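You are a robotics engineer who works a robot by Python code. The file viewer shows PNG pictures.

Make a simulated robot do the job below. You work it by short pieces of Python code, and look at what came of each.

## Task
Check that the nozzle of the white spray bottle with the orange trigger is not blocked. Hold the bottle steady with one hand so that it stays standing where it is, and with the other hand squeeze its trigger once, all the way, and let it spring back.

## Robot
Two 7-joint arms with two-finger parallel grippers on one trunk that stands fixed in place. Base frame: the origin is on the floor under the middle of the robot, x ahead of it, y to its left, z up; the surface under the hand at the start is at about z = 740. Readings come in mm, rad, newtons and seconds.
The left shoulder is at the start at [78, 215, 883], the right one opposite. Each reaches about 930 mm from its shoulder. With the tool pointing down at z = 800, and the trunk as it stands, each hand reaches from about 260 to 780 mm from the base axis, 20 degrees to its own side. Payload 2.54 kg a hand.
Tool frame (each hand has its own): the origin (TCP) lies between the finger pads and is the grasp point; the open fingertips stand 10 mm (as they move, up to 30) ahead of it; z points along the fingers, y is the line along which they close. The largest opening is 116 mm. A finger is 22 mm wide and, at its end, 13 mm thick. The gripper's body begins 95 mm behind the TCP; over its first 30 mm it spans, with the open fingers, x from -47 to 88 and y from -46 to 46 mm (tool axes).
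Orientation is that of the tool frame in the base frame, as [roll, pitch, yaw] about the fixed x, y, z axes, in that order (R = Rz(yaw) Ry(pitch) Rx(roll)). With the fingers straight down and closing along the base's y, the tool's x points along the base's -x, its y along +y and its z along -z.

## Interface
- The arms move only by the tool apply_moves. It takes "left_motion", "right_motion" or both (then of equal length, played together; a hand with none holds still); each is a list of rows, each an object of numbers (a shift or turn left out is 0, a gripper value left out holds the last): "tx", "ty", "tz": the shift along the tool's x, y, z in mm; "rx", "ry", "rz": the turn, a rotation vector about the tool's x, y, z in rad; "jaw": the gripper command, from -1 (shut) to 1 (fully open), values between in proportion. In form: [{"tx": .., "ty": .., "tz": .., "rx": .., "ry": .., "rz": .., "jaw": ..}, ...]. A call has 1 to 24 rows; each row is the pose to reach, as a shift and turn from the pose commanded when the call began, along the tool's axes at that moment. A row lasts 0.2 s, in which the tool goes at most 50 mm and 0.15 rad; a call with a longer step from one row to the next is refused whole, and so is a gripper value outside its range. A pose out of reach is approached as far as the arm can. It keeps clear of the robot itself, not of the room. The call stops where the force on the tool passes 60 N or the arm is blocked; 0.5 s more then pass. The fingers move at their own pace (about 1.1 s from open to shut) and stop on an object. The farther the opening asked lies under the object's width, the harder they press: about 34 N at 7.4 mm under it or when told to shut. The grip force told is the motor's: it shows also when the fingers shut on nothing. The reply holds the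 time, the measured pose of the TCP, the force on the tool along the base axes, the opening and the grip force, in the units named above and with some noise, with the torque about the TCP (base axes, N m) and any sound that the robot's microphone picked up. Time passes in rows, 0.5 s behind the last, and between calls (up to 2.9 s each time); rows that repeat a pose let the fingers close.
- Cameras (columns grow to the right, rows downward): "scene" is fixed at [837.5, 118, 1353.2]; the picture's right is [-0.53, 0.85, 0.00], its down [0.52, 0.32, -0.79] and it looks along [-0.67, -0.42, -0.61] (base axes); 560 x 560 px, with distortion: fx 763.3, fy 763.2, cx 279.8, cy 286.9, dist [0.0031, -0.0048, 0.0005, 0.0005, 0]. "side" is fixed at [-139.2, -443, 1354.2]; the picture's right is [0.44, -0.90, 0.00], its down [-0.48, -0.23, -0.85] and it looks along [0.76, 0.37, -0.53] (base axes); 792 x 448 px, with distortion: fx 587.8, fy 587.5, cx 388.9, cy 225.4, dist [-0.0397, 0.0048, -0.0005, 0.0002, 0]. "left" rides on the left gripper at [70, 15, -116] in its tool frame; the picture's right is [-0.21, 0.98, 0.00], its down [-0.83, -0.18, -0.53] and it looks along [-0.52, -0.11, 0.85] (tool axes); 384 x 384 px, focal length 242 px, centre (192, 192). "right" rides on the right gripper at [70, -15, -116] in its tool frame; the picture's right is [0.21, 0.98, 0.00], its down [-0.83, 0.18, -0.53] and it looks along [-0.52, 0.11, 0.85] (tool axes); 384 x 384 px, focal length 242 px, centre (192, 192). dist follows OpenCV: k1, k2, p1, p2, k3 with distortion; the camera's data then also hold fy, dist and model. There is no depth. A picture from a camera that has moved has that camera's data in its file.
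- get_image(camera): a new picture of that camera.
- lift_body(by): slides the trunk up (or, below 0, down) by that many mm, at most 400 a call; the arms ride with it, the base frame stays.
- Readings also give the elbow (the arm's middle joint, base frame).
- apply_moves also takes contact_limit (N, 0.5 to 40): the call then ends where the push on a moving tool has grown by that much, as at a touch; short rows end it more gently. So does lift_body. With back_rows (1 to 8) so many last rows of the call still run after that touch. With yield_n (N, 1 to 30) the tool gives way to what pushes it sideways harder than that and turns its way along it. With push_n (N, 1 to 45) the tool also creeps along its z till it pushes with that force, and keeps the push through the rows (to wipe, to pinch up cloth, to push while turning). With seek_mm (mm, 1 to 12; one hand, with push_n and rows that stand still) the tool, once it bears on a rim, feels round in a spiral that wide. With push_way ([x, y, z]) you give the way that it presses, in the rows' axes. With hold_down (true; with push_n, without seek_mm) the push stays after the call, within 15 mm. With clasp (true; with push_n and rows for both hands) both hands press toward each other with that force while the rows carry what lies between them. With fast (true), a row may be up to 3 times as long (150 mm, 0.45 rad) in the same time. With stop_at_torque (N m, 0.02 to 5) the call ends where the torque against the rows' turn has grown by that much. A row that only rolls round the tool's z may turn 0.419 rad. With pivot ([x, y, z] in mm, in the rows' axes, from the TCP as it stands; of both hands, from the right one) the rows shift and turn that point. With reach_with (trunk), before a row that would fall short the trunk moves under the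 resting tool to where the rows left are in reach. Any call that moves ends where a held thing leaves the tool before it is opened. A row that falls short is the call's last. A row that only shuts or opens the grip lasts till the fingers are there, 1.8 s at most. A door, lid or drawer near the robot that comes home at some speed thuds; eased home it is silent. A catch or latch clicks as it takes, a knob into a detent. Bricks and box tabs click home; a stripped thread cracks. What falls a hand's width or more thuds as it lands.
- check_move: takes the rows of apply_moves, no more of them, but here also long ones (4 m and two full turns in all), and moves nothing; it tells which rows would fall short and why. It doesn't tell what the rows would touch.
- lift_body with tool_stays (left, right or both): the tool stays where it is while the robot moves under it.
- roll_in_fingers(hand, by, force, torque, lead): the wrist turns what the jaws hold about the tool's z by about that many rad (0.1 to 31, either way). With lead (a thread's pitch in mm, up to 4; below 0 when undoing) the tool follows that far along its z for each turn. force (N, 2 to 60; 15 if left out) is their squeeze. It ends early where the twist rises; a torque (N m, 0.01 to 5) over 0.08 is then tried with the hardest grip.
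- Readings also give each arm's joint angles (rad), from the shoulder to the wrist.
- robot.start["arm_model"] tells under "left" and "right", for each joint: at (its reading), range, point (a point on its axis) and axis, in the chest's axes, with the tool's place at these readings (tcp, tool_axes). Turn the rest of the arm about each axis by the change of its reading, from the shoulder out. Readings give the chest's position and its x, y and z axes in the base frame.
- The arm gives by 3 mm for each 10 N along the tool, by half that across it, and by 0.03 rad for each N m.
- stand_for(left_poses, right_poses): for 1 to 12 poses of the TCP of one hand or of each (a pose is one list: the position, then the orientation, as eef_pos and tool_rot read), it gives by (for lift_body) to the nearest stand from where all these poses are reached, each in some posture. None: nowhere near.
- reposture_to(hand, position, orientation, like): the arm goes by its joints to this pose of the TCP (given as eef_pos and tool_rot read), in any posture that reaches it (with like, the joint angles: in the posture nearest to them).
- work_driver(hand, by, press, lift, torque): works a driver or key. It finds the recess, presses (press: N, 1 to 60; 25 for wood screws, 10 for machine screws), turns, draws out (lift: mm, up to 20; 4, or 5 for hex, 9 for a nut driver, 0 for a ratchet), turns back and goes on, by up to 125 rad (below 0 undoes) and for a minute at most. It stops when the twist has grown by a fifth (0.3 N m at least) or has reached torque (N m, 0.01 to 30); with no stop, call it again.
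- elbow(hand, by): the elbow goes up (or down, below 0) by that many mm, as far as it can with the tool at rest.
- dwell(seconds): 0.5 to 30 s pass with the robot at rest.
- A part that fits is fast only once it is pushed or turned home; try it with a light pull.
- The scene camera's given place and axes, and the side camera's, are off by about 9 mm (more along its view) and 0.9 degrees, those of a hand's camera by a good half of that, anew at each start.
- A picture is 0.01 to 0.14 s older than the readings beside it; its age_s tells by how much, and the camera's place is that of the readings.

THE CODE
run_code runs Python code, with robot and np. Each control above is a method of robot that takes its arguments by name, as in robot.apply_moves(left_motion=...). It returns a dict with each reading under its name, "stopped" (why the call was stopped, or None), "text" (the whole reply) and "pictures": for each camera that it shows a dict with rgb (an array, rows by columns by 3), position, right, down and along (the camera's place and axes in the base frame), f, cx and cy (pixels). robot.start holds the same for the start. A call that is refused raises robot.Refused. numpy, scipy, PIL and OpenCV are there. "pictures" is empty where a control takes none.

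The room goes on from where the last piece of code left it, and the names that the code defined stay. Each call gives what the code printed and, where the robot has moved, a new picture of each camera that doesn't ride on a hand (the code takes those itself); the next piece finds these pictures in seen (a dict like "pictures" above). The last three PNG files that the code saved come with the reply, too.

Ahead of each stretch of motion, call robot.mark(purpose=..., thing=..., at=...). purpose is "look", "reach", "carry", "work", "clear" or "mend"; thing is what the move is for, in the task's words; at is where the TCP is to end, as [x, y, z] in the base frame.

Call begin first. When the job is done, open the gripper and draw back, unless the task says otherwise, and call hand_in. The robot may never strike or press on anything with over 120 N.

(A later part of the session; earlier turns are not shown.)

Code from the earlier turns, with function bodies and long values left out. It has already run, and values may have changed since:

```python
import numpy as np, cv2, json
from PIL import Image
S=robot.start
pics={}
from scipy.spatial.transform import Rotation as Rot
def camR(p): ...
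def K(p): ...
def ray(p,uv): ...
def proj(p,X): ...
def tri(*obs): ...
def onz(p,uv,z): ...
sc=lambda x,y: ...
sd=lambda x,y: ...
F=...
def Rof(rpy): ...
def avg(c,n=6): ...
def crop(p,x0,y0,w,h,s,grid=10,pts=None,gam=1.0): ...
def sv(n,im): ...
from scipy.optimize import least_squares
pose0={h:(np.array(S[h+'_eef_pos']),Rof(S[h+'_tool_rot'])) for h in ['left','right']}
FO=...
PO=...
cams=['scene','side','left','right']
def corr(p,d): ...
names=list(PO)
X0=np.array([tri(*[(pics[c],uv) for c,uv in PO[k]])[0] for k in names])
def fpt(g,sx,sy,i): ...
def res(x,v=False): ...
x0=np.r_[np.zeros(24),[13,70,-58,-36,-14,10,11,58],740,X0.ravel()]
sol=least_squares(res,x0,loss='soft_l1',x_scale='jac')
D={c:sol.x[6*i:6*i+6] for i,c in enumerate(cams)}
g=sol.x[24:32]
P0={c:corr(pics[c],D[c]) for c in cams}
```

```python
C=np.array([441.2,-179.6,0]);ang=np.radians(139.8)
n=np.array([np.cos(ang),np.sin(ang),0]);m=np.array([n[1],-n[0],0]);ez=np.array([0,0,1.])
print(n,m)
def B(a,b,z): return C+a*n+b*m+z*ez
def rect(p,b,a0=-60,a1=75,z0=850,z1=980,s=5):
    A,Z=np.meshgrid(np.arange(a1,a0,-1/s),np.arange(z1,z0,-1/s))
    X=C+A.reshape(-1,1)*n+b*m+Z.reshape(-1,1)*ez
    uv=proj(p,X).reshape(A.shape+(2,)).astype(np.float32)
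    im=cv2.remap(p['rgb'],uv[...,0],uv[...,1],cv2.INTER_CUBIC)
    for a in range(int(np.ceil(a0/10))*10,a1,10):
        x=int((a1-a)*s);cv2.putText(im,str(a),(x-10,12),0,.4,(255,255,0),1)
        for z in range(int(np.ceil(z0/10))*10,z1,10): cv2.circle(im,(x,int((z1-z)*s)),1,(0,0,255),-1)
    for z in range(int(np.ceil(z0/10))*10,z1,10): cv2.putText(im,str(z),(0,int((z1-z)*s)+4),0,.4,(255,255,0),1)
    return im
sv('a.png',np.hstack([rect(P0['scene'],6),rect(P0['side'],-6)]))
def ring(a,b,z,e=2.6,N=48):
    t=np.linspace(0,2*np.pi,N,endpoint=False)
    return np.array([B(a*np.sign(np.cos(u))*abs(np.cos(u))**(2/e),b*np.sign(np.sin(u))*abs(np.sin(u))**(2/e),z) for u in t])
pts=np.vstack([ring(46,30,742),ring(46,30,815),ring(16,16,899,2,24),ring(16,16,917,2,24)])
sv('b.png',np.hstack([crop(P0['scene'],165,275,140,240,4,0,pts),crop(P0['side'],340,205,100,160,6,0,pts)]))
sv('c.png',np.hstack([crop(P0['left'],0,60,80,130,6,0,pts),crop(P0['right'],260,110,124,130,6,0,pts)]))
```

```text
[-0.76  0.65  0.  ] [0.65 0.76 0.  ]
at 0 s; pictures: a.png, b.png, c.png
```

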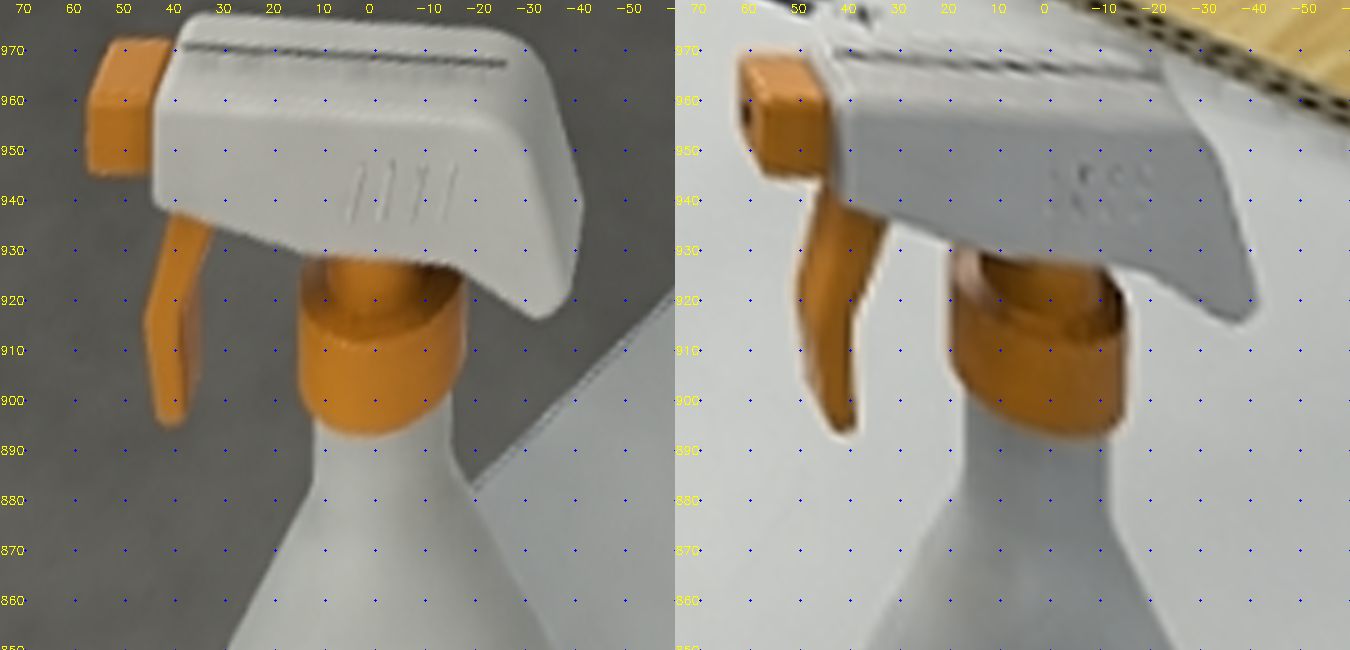

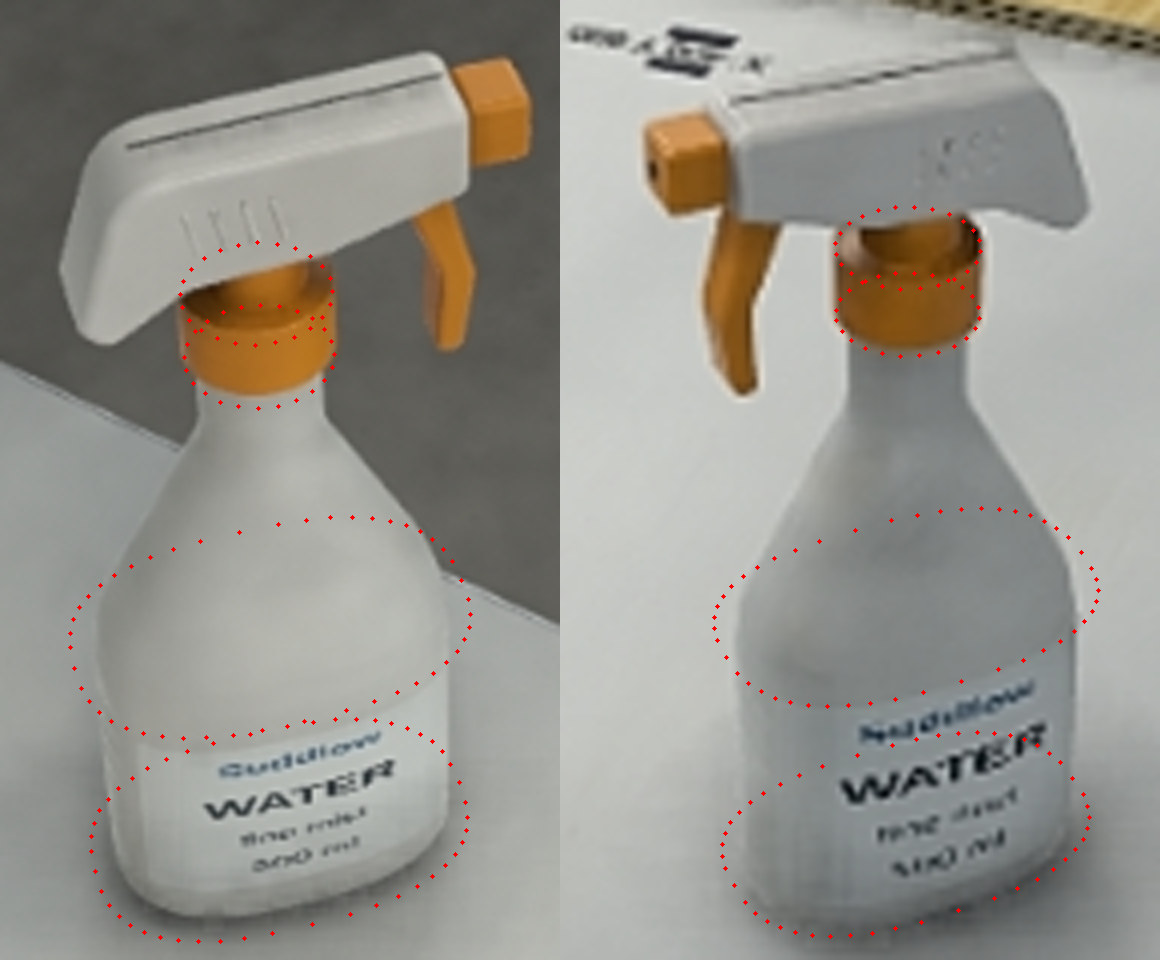

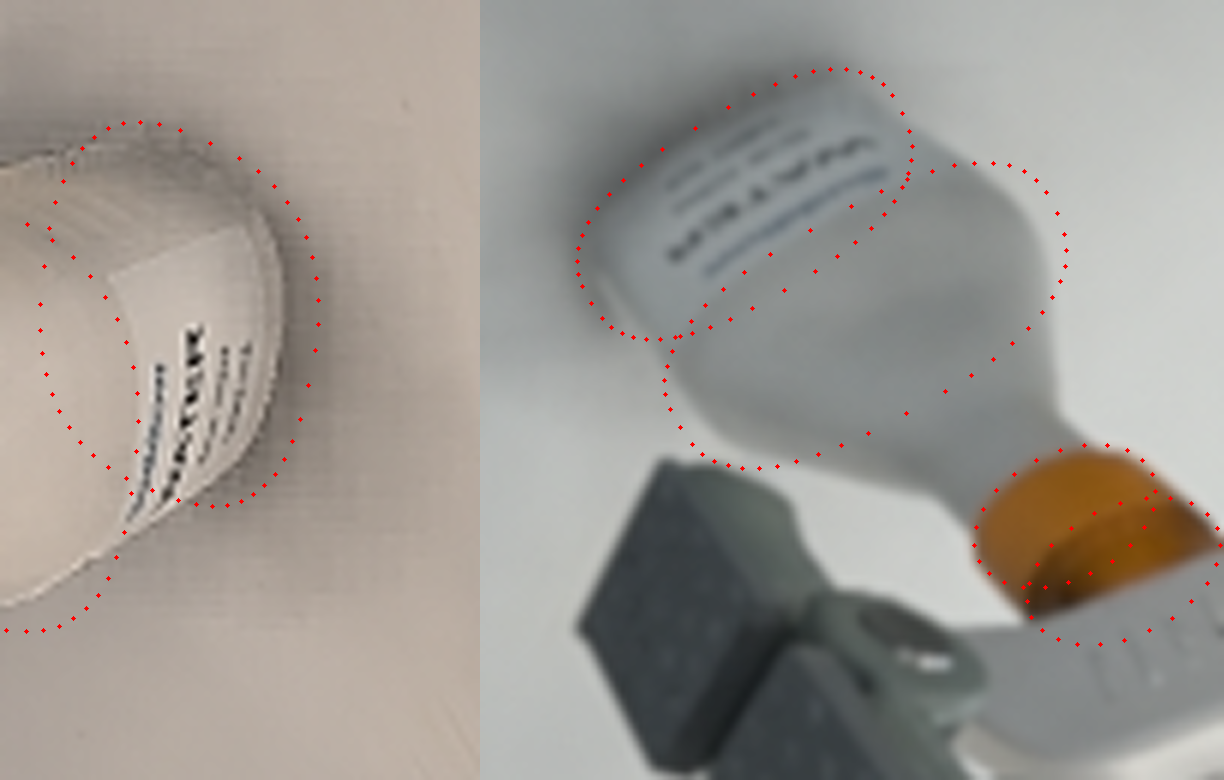

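```python
AM=S['arm_model'];chest=np.array(S['chest position'])
def fk(h,q,ch=None):
    a=AM[h];R=np.eye(3);t=np.zeros(3);P=[]
    for i in range(7):
        p=np.array(a['point'][i]);ax=np.array(a['axis'][i]);ax=ax/np.linalg.norm(ax)
        P.append(R@p+t)
        Ri=Rot.from_rotvec(ax*(q[i]-a['at'][i])).as_matrix()
        t=t+R@(p-Ri@p);R=R@Ri
    c=chest if ch is None else ch
    return R@np.array(a['tcp'])+t+c,R@np.array(a['tool_axes']).T,np.array(P)+c
def ik(h,t,R,q0,w=1.0):
    lo,hi=np.array(AM[h]['range']).T;q0=np.clip(q0,lo+1e-4,hi-1e-4)
    def f(q):
        t1,R1,_=fk(h,q);return np.r_[t1-t,300*Rot.from_matrix(R1@R.T).as_rotvec(),w*(q-q0)]
    s=least_squares(f,q0,bounds=(lo,hi));return s.x,np.linalg.norm(s.fun[:6])
def toolR(d,pitch,up):
    z=np.cos(pitch)*d-np.sin(pitch)*ez;x=(np.sin(pitch)*d+np.cos(pitch)*ez)*(1 if up else -1)
    return np.array([x,np.cross(z,x),z]).T
def row(t0,R0,t,R,jaw=None):
    d=R0.T@(t-t0);r=Rot.from_matrix(R0.T@R).as_rotvec()
    o=dict(zip(['tx','ty','tz','rx','ry','rz'],map(float,np.r_[d,r])))
    if jaw is not None:o['jaw']=float(jaw)
    return o
def interp(t0,R0,t1,R1,s): return t0+(t1-t0)*s,R0@Rot.from_rotvec(Rot.from_matrix(R0.T@R1).as_rotvec()*s).as_matrix()
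for h,nm,t,R in [('left','down30',B(15,0,785),toolR(-n,.52,False)),('left','up12',B(15,0,790),toolR(-n,.2,True)),('left','far',B(0,10,790),toolR(-m,.7,False)),('right','down0',B(14,-8,896),toolR(m,0,False)),('right','down15',B(14,-8,896),toolR(m,.26,False)),('right','up0',B(14,-8,896),toolR(m,0,True))]:
    q=np.array(S[h+'_joint angles']);t0,R0=pose0[h];tp=t-80*R[:,2];E=0
    for s in np.linspace(0,1,15)[1:]:
        q,e=ik(h,*interp(t0,R0,tp,R,s),q);E=max(E,e)
    q,e=ik(h,t,R,q)
    print(h,nm,q,round(E,1),round(e,1),'elbow',fk(h,q)[2][3])
    print('   ',robot.check_move(**{h+'_motion':[row(t0,R0,tp,R),row(t0,R0,t,R)]})['text'])
t,R=pose0['left']
pts=np.array([t+R@[x,y,z] for x in(-47,47,88) for y in(-46,46) for z in(-95,-125)]+[t+R@[70,15,-116]])
sv('a.png',crop(P0['side'],180,0,140,190,6,10,pts,.8))
t,R=pose0['right']
pts=np.array([t+R@[x,y,z] for x in(-47,47,88) for y in(-46,46) for z in(-95,-125)]+[t+R@[70,-15,-116]])
sv('b.png',crop(P0['scene'],0,0,160,210,5,10,pts,.8))
```

```text
left down30 [ 1.81  0.2  -1.67  2.29 -2.5   1.3  -1.5 ] 0.0 0.0 elbow [415.37 265.43 962.92]
    every row is in reach
left up12 [ 2.68 -0.38 -2.26  2.36 -2.86  1.2   2.95] 38.0 4.5 elbow [ 231.31   72.95 1163.41]
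    left hand would fall short: row 1, 2 (row 1: joint 4 at its end (1 is at the shoulder); short by 67.0 mm and 0.663 rad; another posture of the arm reaches the last pose; with reach_with the robot looks for a place from which the rows are in reach)
left far [ 2.22  0.01 -2.34  1.42 -2.86 -1.12 -1.82] 219.4 0.0 elbow [ 365.59  203.87 1082.26]
    left hand would fall short: row 1, 2 (row 1: joint 6, 7 at its end (1 is at the shoulder); short by 89.0 mm and 0.96 rad; another posture of the arm reaches the last pose; with reach_with the robot looks for a place from which the rows are in reach)
right down0 [ 0.26  0.36  0.56  2.51  1.55 -1.41 -0.21] 1.7 7.3 elbow [ 176.15 -346.21  572.82]
    right hand would fall short: row 1, 2 (row 1: joint 4 at its end (1 is at the shoulder); short by 12.0 mm and 0.105 rad; the last pose is in reach with the trunk moved by -100.0 mm; with reach_with the robot looks for a place from which the rows are in reach)
right down15 [ 0.34  0.73  0.45  2.51  1.6  -1.39  0.03] 0.0 0.0 elbow [ 178.49 -455.03  648.26]
    every row is in reach
right up0 [ 1.72  1.85 -1.64  2.51  2.84 -0.23  1.92] 1.7 7.3 elbow [   2.94 -556.57  869.64]
    right hand would fall short: row 2 (row 2: joint 4 at its end (1 is at the shoulder); short by 72.0 mm and 0.017 rad; the last pose is in reach with the trunk moved by -100.0 mm; with reach_with the robot looks for a place from which the rows are in reach)
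at 0 s; pictures: scene, side, a.png, b.png
```

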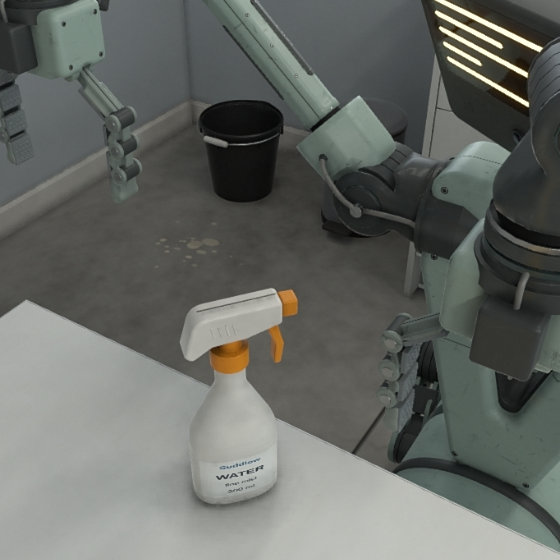

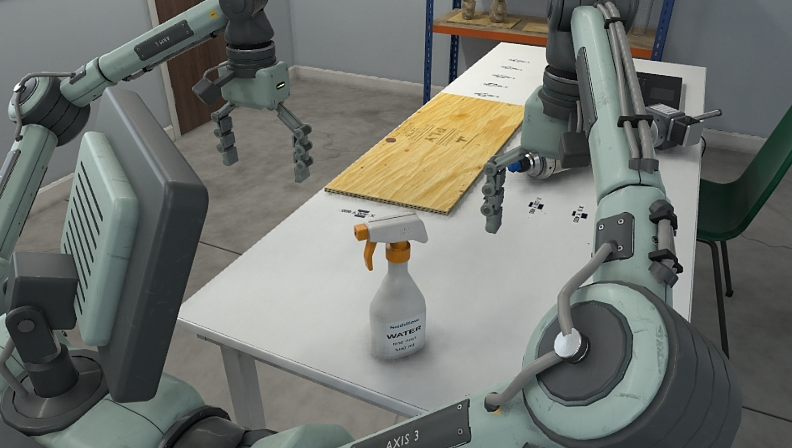

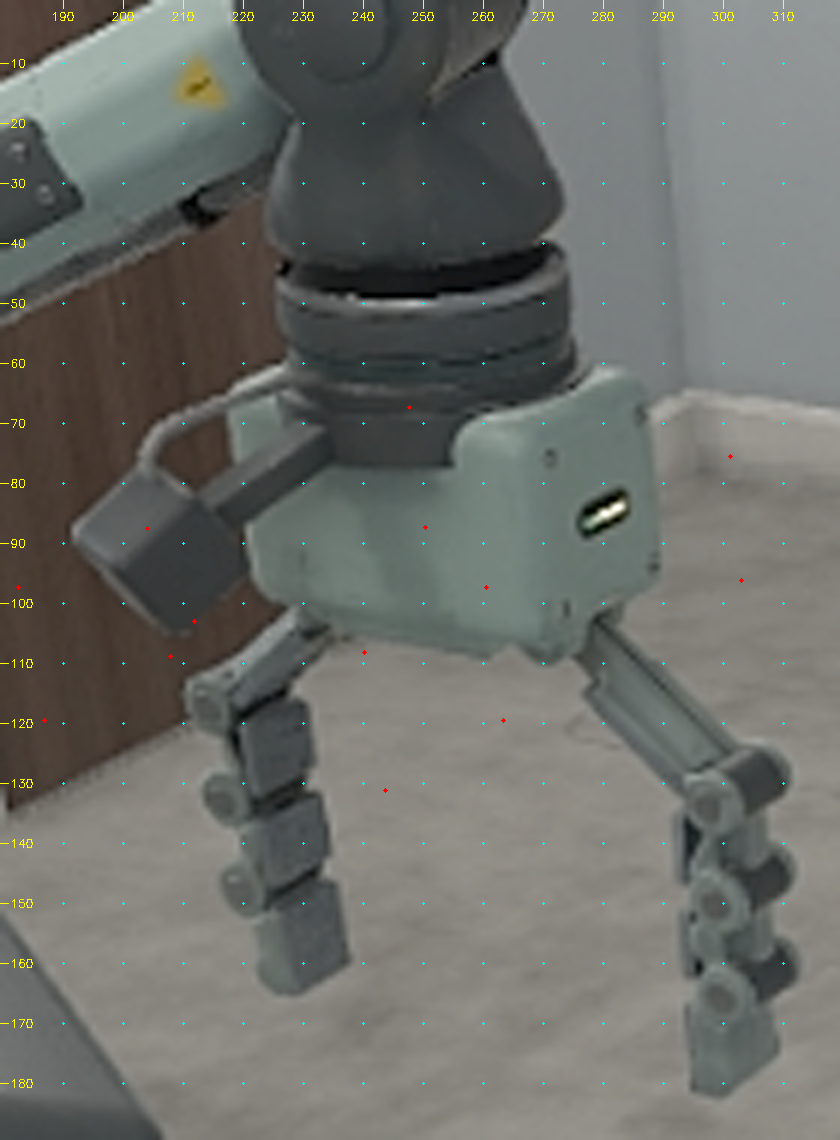

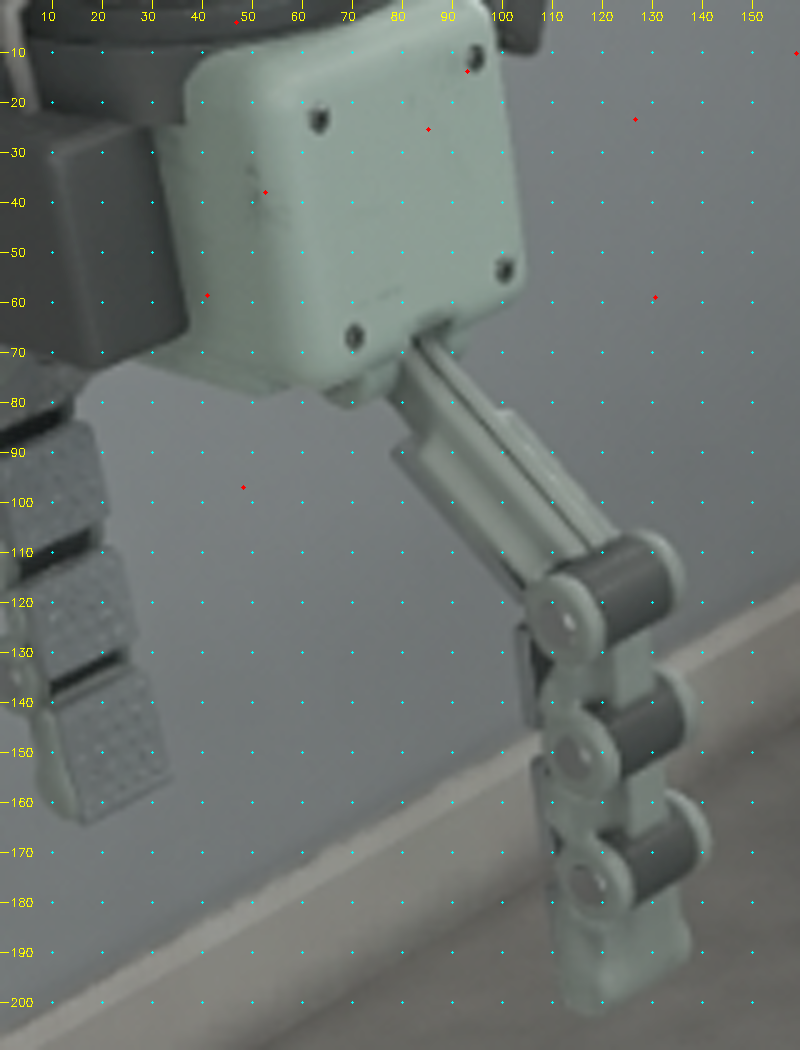

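```python
def ontool(p,uv,h,ax,val):
    t,R=pose0[h];o,d=ray(p,uv);o=R.T@(o-t);d=R.T@d;return o+d*(val-o[ax])/d[ax]
print('dark box',ontool(P0['scene'],(18,73.5),'right',0,-47),ontool(P0['scene'],(10,30),'right',0,-47))
print('green',ontool(P0['scene'],(63,77),'right',1,46),ontool(P0['scene'],(104,57),'right',1,46))
for uv,y in [((191.5,88),30),((204,77),30),((202,93),3),((209,105),0)]: print('cam',ontool(P0['side'],uv,'left',1,y))
for uv in [(2,33),(120,1)]: print('edge',onz(P0['left'],uv,737))
for th in (15,20,25):
    R=toolR(m,np.radians(th),False);t=B(16,0,894)-12*R[:,2]
    for q0 in ([0,2.3,.5,2.3,2.4,-1,.3],[0,1.6,.5,2.3,2,-.6,.3],[.3,.7,.45,2.5,1.6,-1.4,0]):
        q,e=ik('right',t,R,np.array(q0));print(th,q,round(e,1),fk('right',q)[2][3])
from scipy.interpolate import CubicSpline,PchipInterpolator
def bez(P,s):
    P=[np.array(p,float) for p in P]
    while len(P)>1:P=[(1-s)*a+s*b for a,b in zip(P,P[1:])]
    return P[0]
RL=toolR(-n,np.radians(29),False);RR=toolR(m,np.radians(20),False)
tL=B(17,0,787);preL=B(78,0,812)
tR=B(15,0,894)-12*RR[:,2];preR=tR-60*RR[:,2]
N=16;ss=[(lambda u:u*u*(3-2*u))(k/N) for k in range(1,N+1)]
jw=lambda w:w/58-1
Lp=[(bez([pose0['left'][0],B(122,110,900),B(112,0,840),preL],s),interp(*pose0['left'],preL,RL,s)[1]) for s in ss]
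Rp=[(bez([pose0['right'][0],B(-50,-140,985),preR-45*RR[:,2],preR],s),interp(*pose0['right'],preR,RR,s)[1]) for s in ss]
Lr=[row(*pose0['left'],*p,1) for p in Lp];Rr=[row(*pose0['right'],*p,jw(76)) for p in Rp]
print(robot.check_move(left_motion=Lr,right_motion=Rr)['text'])
toB=lambda X:np.stack([(X-C)@n,(X-C)@m,np.asarray(X)[...,2]],-1)
for h,Pp in(('left',Lp),('right',Rp)):
    q=np.array(S[h+'_joint angles']);pr=pose0[h]
    for p in Pp:
        q,e=ik(h,*p,q);J=fk(h,q)[2];print(h,toB(p[0]),q,round(e,1),J[3].round(),J[5].round(),round(np.linalg.norm(p[0]-pr[0])),round(Rot.from_matrix(pr[1].T@p[1]).magnitude(),3));pr=p
```

```text
dark box [ -47.     16.39 -107.13] [ -47.     17.6  -140.89]
green [ -29.32   46.   -104.96] [  16.57   46.   -106.33]
cam [  85.48   30.   -138.97]
cam [  60.43   30.   -145.51]
cam [  96.69    3.   -140.04]
cam [  91.56    0.   -123.28]
edge [ 345.7 -160.5  737. ]
edge [347.38  -6.38 737.  ]
15 [-0.24  1.21  0.74  2.51  1.82 -0.83 -0.05] 0.0 [  66.6  -547.09  772.68]
15 [-0.18  1.19  0.7   2.51  1.81 -0.86 -0.04] 0.0 [  72.01 -544.18  763.81]
15 [ 0.34  0.73  0.47  2.51  1.61 -1.41  0.04] 0.0 [ 179.06 -454.21  647.66]
20 [-0.17  1.29  0.72  2.49  1.84 -0.89  0.  ] 0.0 [  78.66 -554.63  798.19]
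20 [-0.12  1.28  0.68  2.49  1.83 -0.91  0.01] 0.0 [  82.89 -552.91  791.68]
20 [ 0.42  0.82  0.4   2.49  1.63 -1.44  0.1 ] 0.0 [ 189.5  -474.66  675.88]
25 [-0.1   1.38  0.68  2.46  1.88 -0.94  0.04] 0.0 [  88.21 -560.52  828.22]
25 [-0.05  1.37  0.64  2.46  1.87 -0.95  0.05] 0.0 [  90.95 -559.77  824.15]
25 [ 0.51  0.89  0.32  2.46  1.66 -1.48  0.15] 0.0 [ 200.11 -490.62  704.63]
every row is in reach
left [122.29 198.35 968.71] [ 2.1   0.41 -1.35  1.49 -1.09  1.99 -1.9 ] 0.0 [ 360.  336. 1052.] [ 473.   52. 1204.] 4 0.014
left [122.21 189.56 962.  ] [ 2.09  0.42 -1.34  1.54 -1.1   1.96 -1.89] 0.0 [ 360.  339. 1050.] [ 460.   48. 1197.] 11 0.04
left [121.96 175.75 951.72] [ 2.09  0.43 -1.33  1.63 -1.13  1.9  -1.86] 0.0 [ 360.  343. 1047.] [ 439.   42. 1186.] 17 0.062
left [121.4  157.71 938.66] [ 2.08  0.44 -1.32  1.73 -1.16  1.83 -1.83] 0.0 [ 360.  347. 1044.] [ 414.   35. 1170.] 22 0.08
left [120.35 136.42 923.68] [ 2.07  0.44 -1.31  1.84 -1.22  1.75 -1.79] 0.0 [ 361.  348. 1041.] [ 384.   27. 1151.] 26 0.095
left [118.65 113.14 907.61] [ 2.05  0.44 -1.3   1.96 -1.29  1.67 -1.74] 0.0 [ 363.  346. 1038.] [ 352.   18. 1129.] 28 0.106
left [116.16  89.3  891.26] [ 2.04  0.42 -1.31  2.07 -1.38  1.6  -1.69] 0.0 [ 367.  341. 1036.] [ 321.   10. 1104.] 29 0.113
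left [112.79  66.43 875.39] [ 2.04  0.39 -1.32  2.17 -1.5   1.53 -1.62] 0.0 [ 371.  332. 1035.] [ 293.    3. 1077.] 28 0.117
left [108.54  45.94 860.64] [ 2.03  0.36 -1.35  2.25 -1.63  1.48 -1.56] 0.0 [ 376.  321. 1033.] [ 268.   -2. 1049.] 26 0.117
left [103.52  28.96 847.53] [ 2.01  0.33 -1.38  2.32 -1.78  1.45 -1.5 ] 0.0 [ 382.  309. 1030.] [ 249.   -4. 1022.] 22 0.113
left [ 97.96  16.15 836.39] [ 2.    0.29 -1.43  2.38 -1.93  1.43 -1.46] 0.0 [ 387.  298. 1025.] [235.  -5. 996.] 18 0.106
left [ 92.23   7.57 827.39] [ 1.98  0.27 -1.48  2.42 -2.08  1.41 -1.42] 0.0 [ 392.  290. 1019.] [227.  -4. 973.] 14 0.095
left [ 86.81   2.71 820.55] [ 1.96  0.26 -1.53  2.45 -2.21  1.4  -1.41] 0.0 [ 396.  286. 1012.] [224.  -2. 953.] 10 0.08
left [ 82.25   0.6  815.78] [ 1.94  0.26 -1.57  2.47 -2.31  1.4  -1.4 ] 0.0 [ 398.  285. 1006.] [223.   0. 939.] 7 0.062
left [ 79.14   0.04 812.96] [ 1.93  0.26 -1.6   2.48 -2.38  1.39 -1.4 ] 0.0 [ 400.  285. 1002.] [224.   3. 929.] 4 0.04
left [ 78.  -0. 812.] [ 1.92  0.26 -1.61  2.48 -2.41  1.38 -1.4 ] 0.0 [ 401.  285. 1000.] [225.   3. 926.] 1 0.014
right [ -99.65 -173.05 1011.85] [-0.01  2.3   0.48  1.58  2.36 -1.89  0.33] 0.0 [  99. -469. 1123.] [ 403. -378. 1247.] 2 0.016
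right [ -94.7  -169.82 1009.09] [ 0.01  2.28  0.48  1.62  2.36 -1.86  0.33] 0.0 [  93. -475. 1116.] [ 393. -376. 1244.] 7 0.047
right [ -86.88 -164.83 1004.56] [ 0.05  2.23  0.49  1.68  2.35 -1.82  0.34] 0.0 [  84. -485. 1105.] [ 377. -374. 1238.] 10 0.072
right [ -76.6  -158.41  998.29] [ 0.1   2.17  0.5   1.75  2.34 -1.76  0.35] 0.0 [  74. -498. 1088.] [ 357. -372. 1229.] 14 0.094
right [ -64.42 -150.87  990.45] [ 0.16  2.09  0.51  1.84  2.32 -1.7   0.36] 0.0 [  65. -514. 1064.] [ 335. -370. 1216.] 16 0.111
right [ -51.01 -142.46  981.31] [ 0.23  1.99  0.52  1.94  2.28 -1.64  0.37] 0.0 [  60. -530. 1033.] [ 311. -369. 1198.] 18 0.124
right [ -37.22 -133.42  971.33] [ 0.3   1.87  0.52  2.05  2.23 -1.59  0.38] 0.0 [  62. -546.  994.] [ 289. -369. 1177.] 19 0.133
right [ -23.92 -123.96  961.06] [ 0.35  1.72  0.53  2.14  2.17 -1.56  0.4 ] 0.0 [  72. -559.  946.] [ 268. -371. 1152.] 19 0.137
right [ -11.97 -114.29  951.12] [ 0.38  1.56  0.57  2.23  2.1  -1.56  0.4 ] 0.0 [  91. -564.  894.] [ 253. -373. 1125.] 18 0.137
right [  -2.03 -104.64  942.06] [ 0.38  1.4   0.62  2.31  2.03 -1.55  0.38] 0.0 [ 111. -561.  843.] [ 241. -376. 1097.] 17 0.133
right [  5.49 -95.31 934.35] [ 0.36  1.26  0.66  2.37  1.98 -1.54  0.33] 0.0 [ 127. -551.  798.] [ 235. -379. 1071.] 14 0.124
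right [ 10.54 -86.65 928.22] [ 0.33  1.14  0.69  2.42  1.93 -1.52  0.26] 0.0 [ 137. -537.  760.] [ 234. -382. 1047.] 12 0.111
right [ 13.4  -79.07 923.75] [ 0.31  1.04  0.7   2.44  1.9  -1.5   0.18] 0.0 [ 143. -523.  730.] [ 236. -386. 1027.] 9 0.094
right [ 14.65 -73.04 920.8 ] [ 0.29  0.97  0.7   2.45  1.88 -1.48  0.12] 0.0 [ 146. -511.  708.] [ 239. -388. 1012.] 7 0.072
right [ 14.98 -69.08 919.16] [ 0.28  0.93  0.7   2.46  1.87 -1.47  0.07] 0.0 [ 148. -502.  695.] [ 242. -390. 1002.] 4 0.047
right [ 15.   -67.66 918.63] [ 0.28  0.91  0.7   2.46  1.87 -1.47  0.05] 0.0 [ 149. -499.  690.] [ 244. -390.  999.] 2 0.016
at 0 s; pictures: scene, side
```

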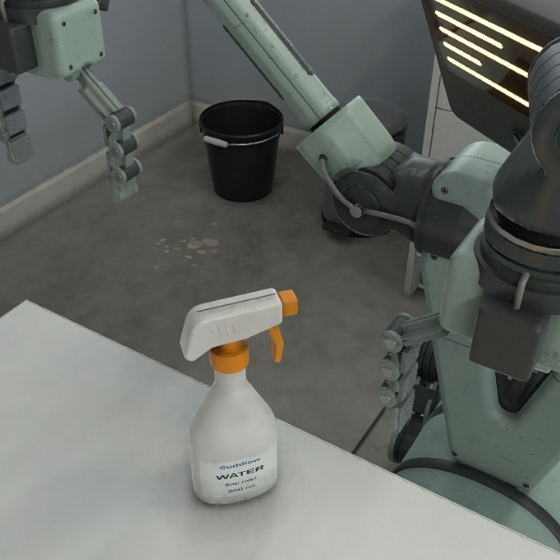

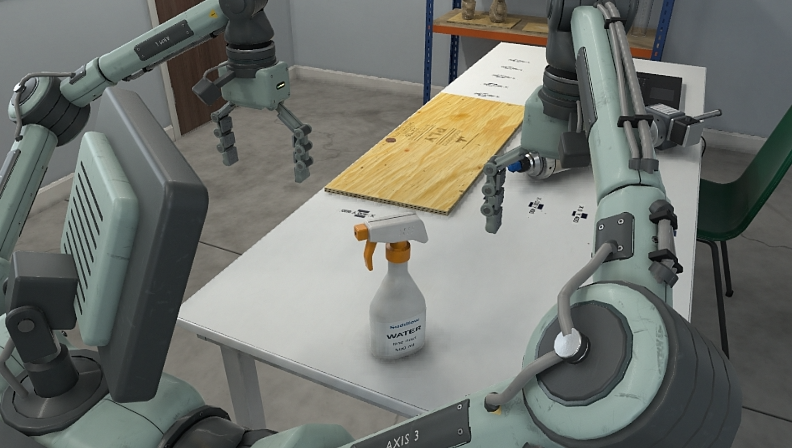

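```python
RL=toolR(-n,np.radians(28),False);RR=toolR(m,np.radians(21),False)
tR=B(15,0,894)-12*RR[:,2];preR=tR-60*RR[:,2]
Lp=[(bez([pose0['left'][0],B(122,110,900),B(112,0,840),preL],s),interp(*pose0['left'],preL,RL,s)[1]) for s in ss]
Rp=[(bez([pose0['right'][0],B(-50,-140,985),preR-45*RR[:,2],preR],s),interp(*pose0['right'],preR,RR,s)[1]) for s in ss]
Lr=[row(*pose0['left'],*p,jw(116-22*s)) for p,s in zip(Lp,ss)];Rr=[row(*pose0['right'],*p,jw(76)) for p in Rp]
for r_ in Lr: r_['jaw']=jw(90)
ck=robot.check_move(left_motion=Lr,right_motion=Rr)['text'];print(ck)
assert 'every row' in ck
robot.mark(purpose='reach',thing='white spray bottle',at=[float(v) for v in preL])
r=robot.apply_moves(left_motion=Lr,right_motion=Rr);print(r['text'])
cmd={'left':(preL,RL),'right':(preR,RR)}
def meas(r,h): return np.array(r[h+'_eef_pos']),Rof(r[h+'_tool_rot'])
def err(r):
    for h in cmd:
        t,R=meas(r,h);print(h,'B',toB(t),'err',t-cmd[h][0],Rot.from_matrix(R@cmd[h][1].T).as_rotvec()*1000)
err(r)
def shots(k=3): 
    raw={c:avg(c,k) for c in cams};return raw,{c:corr(raw[c],D[c]) for c in cams}
raw1,P1=shots();r1=r
def model(): return np.vstack([ring(40,26,742),ring(40,26,820),ring(16.5,16.5,902,2,24),ring(16.5,16.5,920,2,24),[B(41,6,894),B(41,-6,894),B(45,6,915),B(45,-6,915),B(-35,12,921),B(-35,-12,921)]])
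sv('a.png',crop(P1['left'],0,0,384,384,3,0,model()));sv('b.png',crop(P1['right'],0,0,384,384,3,0,model()))
```

```text
every row is in reach
clock: 3.5
left_eef_pos: [381.2, -129.3, 812.8]
left_tool_rot: [3.136, 1.081, 2.433]
left_force: [0.2, 0.2, -0.6]
left_torque: [-0.01, 0.04, 0.01]
left_width: 90.0
left_grip_force: 0.1
left_joint angles: [2.072, 0.244, -1.714, 2.489, -2.416, 1.288, -1.279]
left_elbow: [382.2, 280.8, 1045.2]
right_eef_pos: [384.8, -221.6, 919.7]
right_tool_rot: [3.137, 1.208, -2.275]
right_force: [0.4, -0.7, -0.6]
right_torque: [-0.03, 0.0, -0.01]
right_width: 76.0
right_grip_force: 0.1
right_joint angles: [0.344, 0.887, 0.668, 2.461, 1.855, -1.522, 0.08]
right_elbow: [163.0, -490.9, 688.4]
left joints allow a turn about the tool's z of: [1.92, -5.236]
right joints allow a turn about the tool's z of: [2.967, -3.142]
trunk travel left (down, up): [-119.0, 170.0]
chest position: [48.0, 0.7, 882.4]
chest axes: [[1.0, 0.0, -0.0003], [0.0, 1.0, 0.0], [0.0003, 0.0, 1.0]]
left B [ 78.29  -0.31 812.8 ] err [-0.42 -0.05  0.8 ] [ 2.72 -0.86 -2.03]
right B [ 15.97 -68.48 919.7 ] err [-1.56 -0.34 -0.1 ] [ 3.9  -1.16  1.71]
at 4 s; pictures: scene, side, a.png, b.png
```

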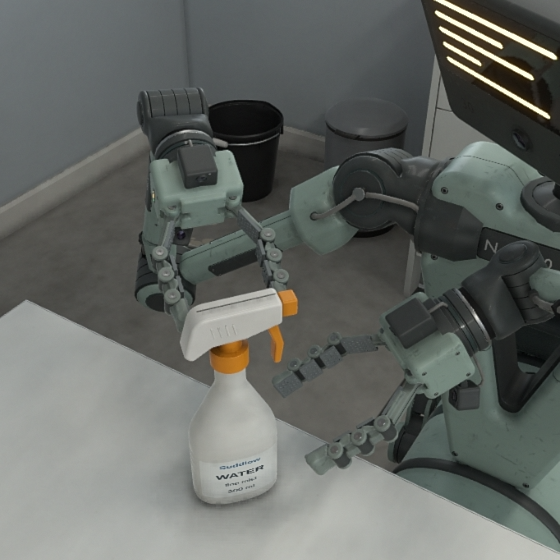

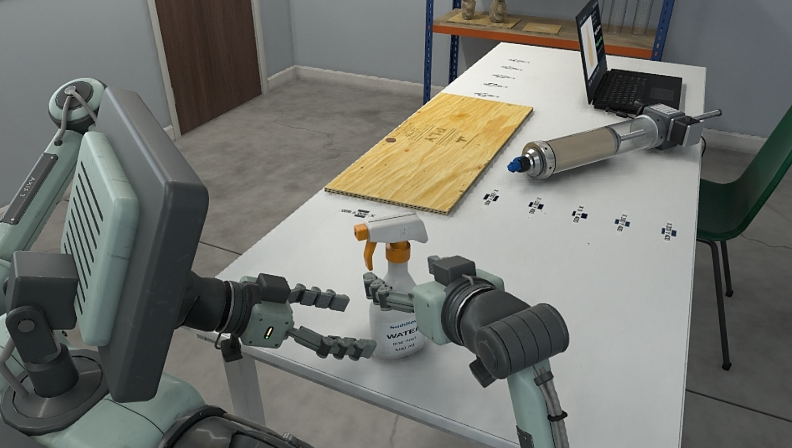

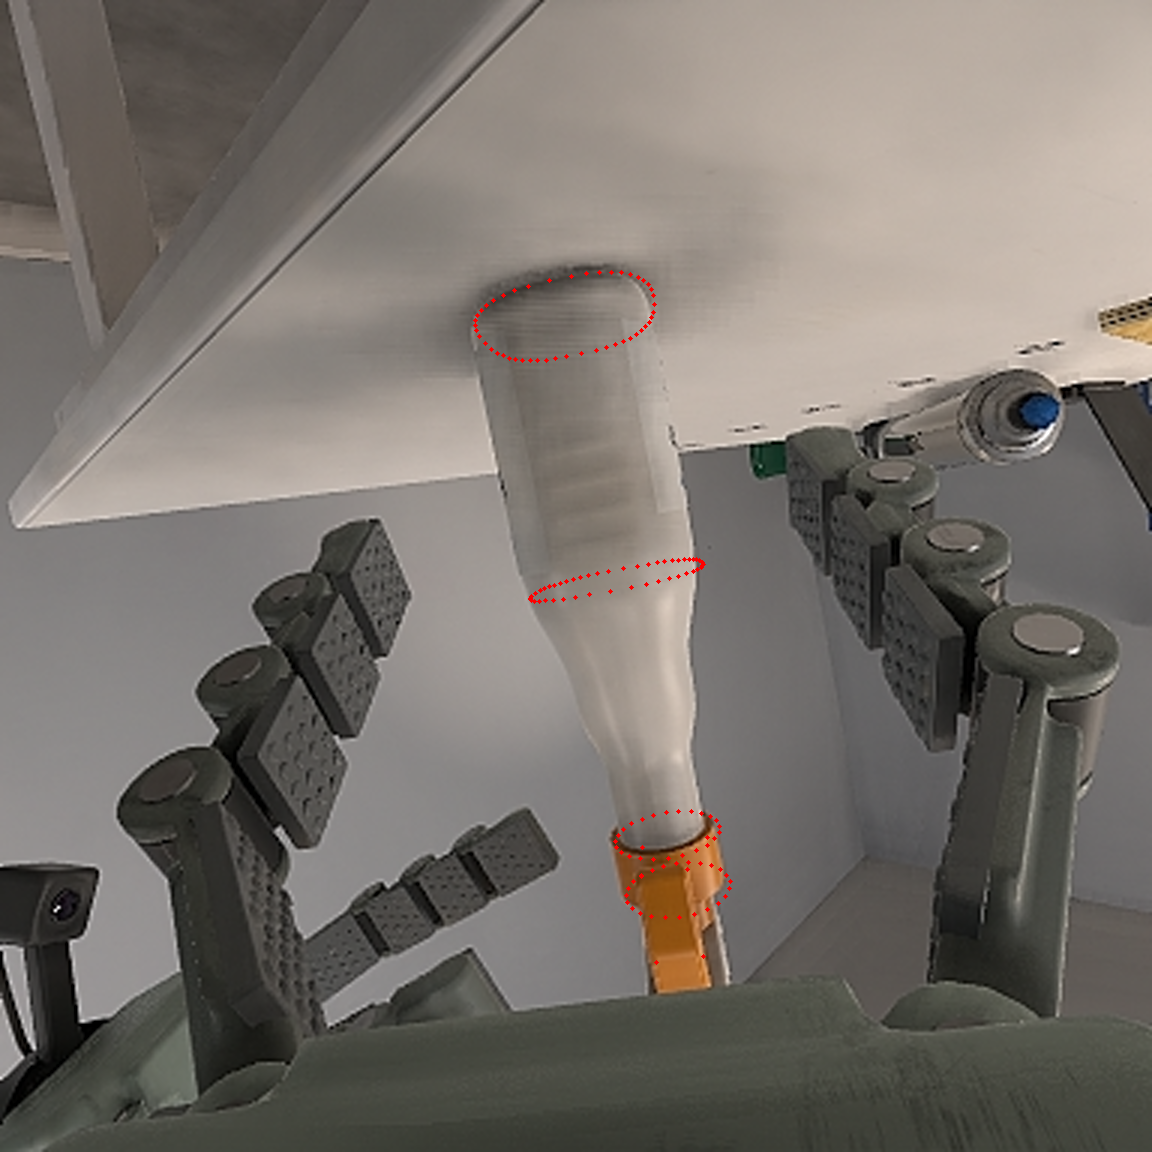

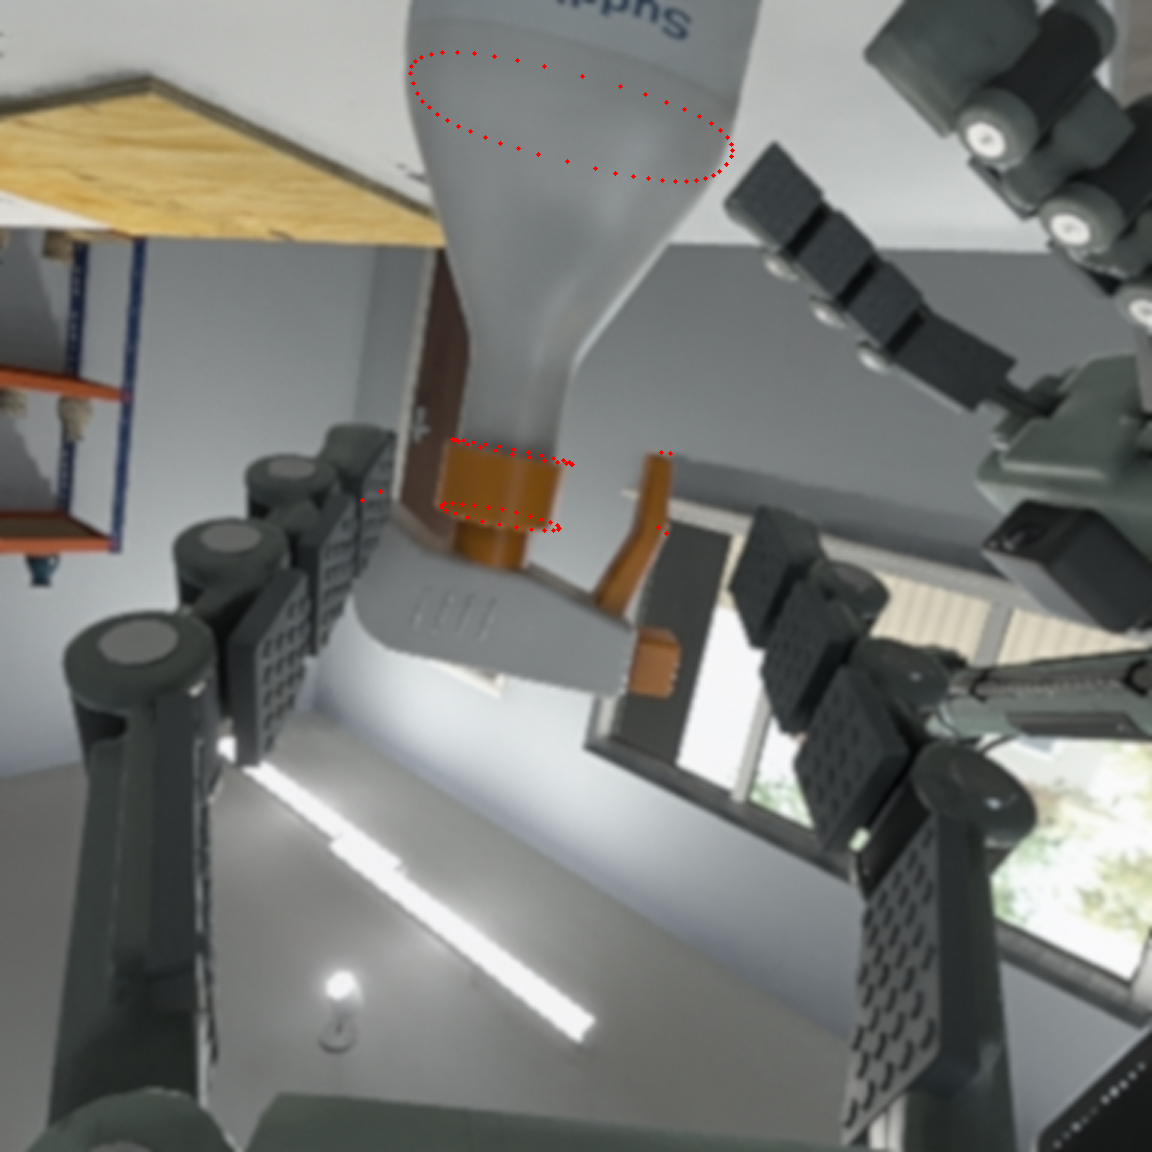

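```python
sm=lambda u:u*u*(3-2*u)
tL=B(13,-0.5,787)
Lr=[row(*cmd['left'],preL+(tL-preL)*sm(k/6),RL) for k in range(1,7)]+[row(*cmd['left'],tL,RL,jw(w)) for w in (68,58,53,49,49)]
robot.mark(purpose='reach',thing='white spray bottle',at=[float(v) for v in tL])
r=robot.apply_moves(left_motion=Lr);print(r['text']);cmd['left']=(tL,RL);err(r)
raw2,P2=shots();r2=r
sv('a.png',np.hstack([rect(P1['right'],0),rect(P2['right'],0)]))
sv('b.png',np.hstack([crop(P2['left'],0,0,384,384,2,0,model()),crop(P2['right'],0,0,384,384,2,0,model())]))
```

```text
clock: 6.7
left_eef_pos: [430.5, -170.7, 787.0]
left_tool_rot: [3.139, 1.079, 2.435]
left_force: [-0.1, -0.1, 0.4]
left_mean force: [-0.33, -0.06, 0.0]
left_torque: [0.02, -0.03, -0.01]
left_width: 51.3
left_grip_force: 6.4
left_joint angles: [1.986, 0.171, -1.799, 2.299, -2.52, 1.196, -1.332]
left_elbow: [397.3, 255.5, 1019.7]
right_eef_pos: [384.8, -221.6, 919.8]
right_tool_rot: [3.137, 1.206, -2.279]
right_force: [-0.7, 0.3, -0.7]
right_mean force: [-0.18, 0.03, 0.1]
right_torque: [-0.01, 0.0, -0.03]
right_width: 76.0
right_grip_force: 0.0
right_joint angles: [0.344, 0.89, 0.667, 2.461, 1.854, -1.522, 0.082]
right_elbow: [163.4, -492.4, 692.0]
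left joints allow a turn about the tool's z of: [2.094, -5.236]
trunk travel left (down, up): [-119.0, 170.0]
chest position: [47.8, 0.7, 882.5]
chest axes: [[1.0, 0.0, 0.0], [0.0, 1.0, 0.0], [0.0, 0.0, 1.0]]
left B [ 13.92  -0.11 787.  ] err [-0.45  0.89  0.  ] [ 2.94  1.58 -2.68]
right B [ 15.97 -68.48 919.8 ] err [-1.56 -0.34 -0.  ] [ 2.38  0.13 -2.29]
at 7 s; pictures: scene, side, a.png, b.png
```

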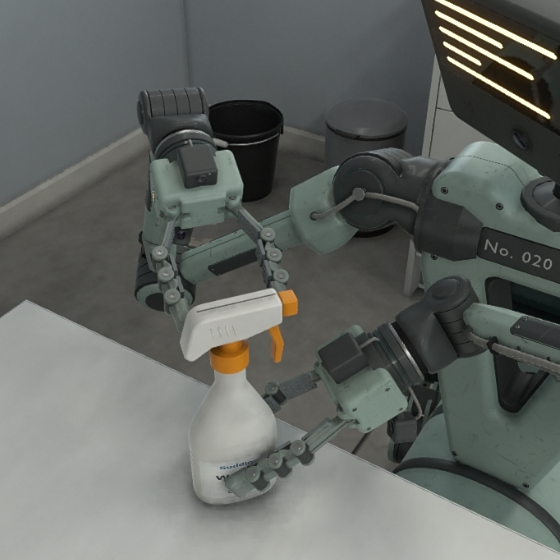

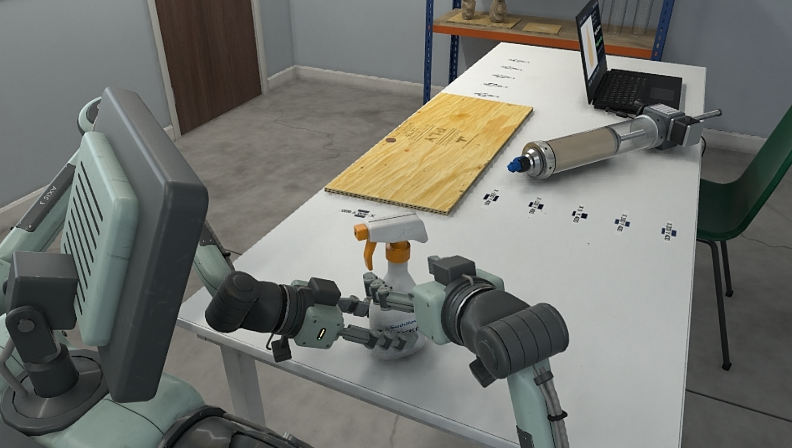

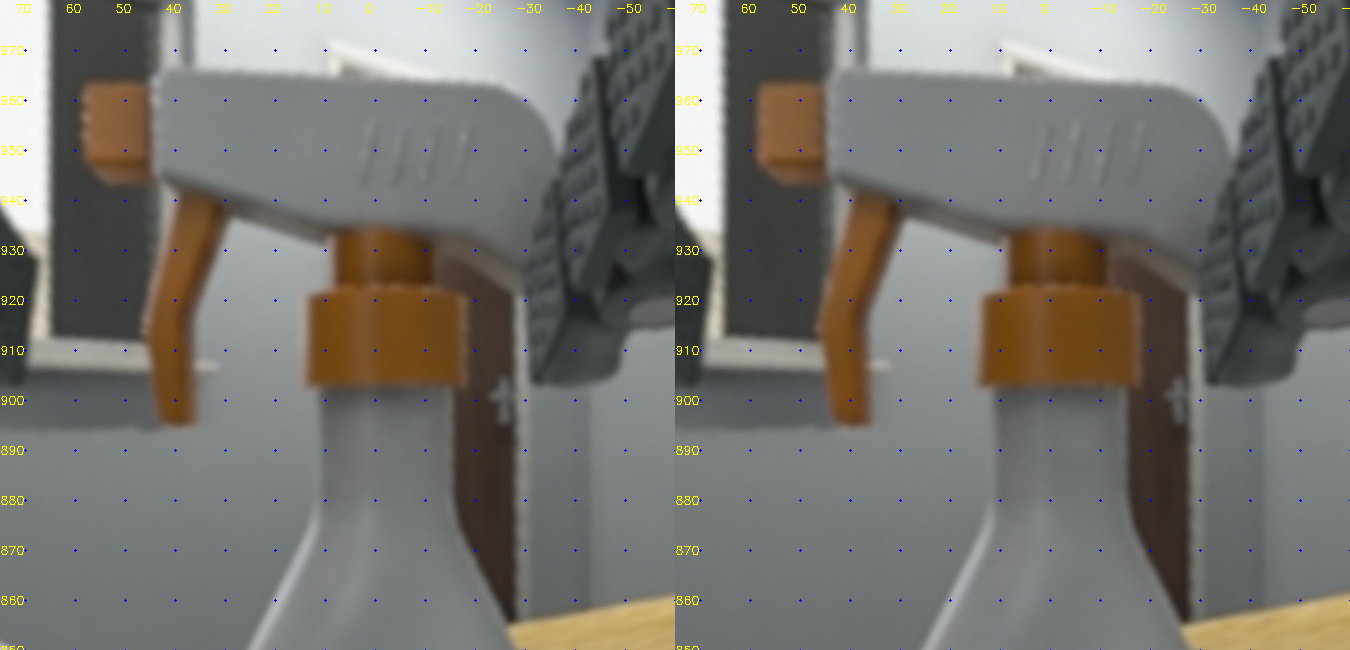

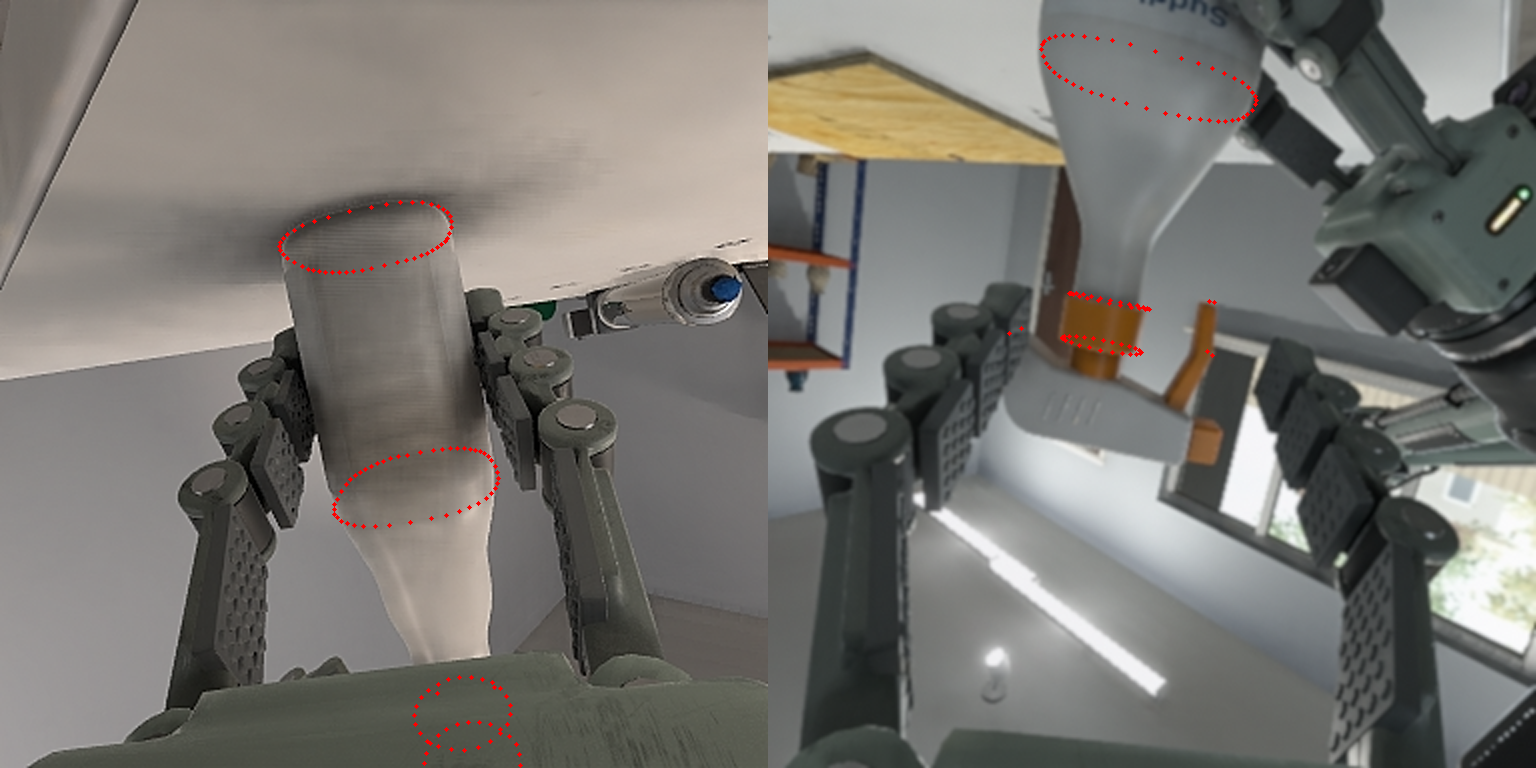

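```python
tR=B(15,-0.5,894.5)-12*RR[:,2]
Rr=[row(*cmd['right'],preR+(tR-preR)*sm(k/7),RR) for k in range(1,8)]
Lr=[dict(jaw=jw(45)) for _ in Rr]
ck=robot.check_move(left_motion=Lr,right_motion=Rr)['text'];print(ck)
assert 'every row' in ck
robot.mark(purpose='reach',thing='orange trigger',at=[float(v) for v in tR])
r=robot.apply_moves(left_motion=Lr,right_motion=Rr);print(r['text']);cmd['right']=(tR,RR);err(r)
raw3,P3=shots();r3=r
sv('a.png',np.hstack([rect(P3['right'],0),rect(P3['scene'],6)]))
sv('b.png',np.hstack([crop(P3['scene'],150,250,256,256,3,0),crop(P3['right'],0,0,384,384,2,0)]))
```

```text
every row is in reach
clock: 8.5
left_eef_pos: [430.5, -170.7, 787.0]
left_tool_rot: [3.139, 1.079, 2.435]
left_force: [0.4, 0.4, -0.6]
left_torque: [0.03, 0.0, 0.0]
left_width: 51.3
left_grip_force: 25.1
left_joint angles: [1.986, 0.169, -1.799, 2.299, -2.52, 1.197, -1.332]
left_elbow: [397.3, 255.5, 1019.7]
right_eef_pos: [422.1, -178.6, 897.1]
right_tool_rot: [3.137, 1.206, -2.279]
right_force: [0.5, -0.2, -0.6]
right_torque: [0.02, -0.01, 0.0]
right_width: 76.0
right_grip_force: 0.1
right_joint angles: [0.377, 0.904, 0.403, 2.487, 1.663, -1.365, 0.105]
right_elbow: [172.0, -496.3, 693.6]
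left joints allow a turn about the tool's z of: [2.094, -5.236]
right joints allow a turn about the tool's z of: [2.967, -2.967]
trunk travel left (down, up): [-119.0, 170.0]
chest position: [47.8, 0.7, 882.5]
chest axes: [[1.0, 0.0, 0.0], [0.0, 1.0, 0.0], [0.0, 0.0, 1.0]]
left B [ 13.92  -0.11 787.  ] err [-0.45  0.89  0.  ] [ 2.94  1.58 -2.68]
right B [ 15.23 -11.56 897.1 ] err [-0.09  0.26 -1.7 ] [ 2.38  0.13 -2.29]
at 9 s; pictures: scene, side, a.png, b.png
```

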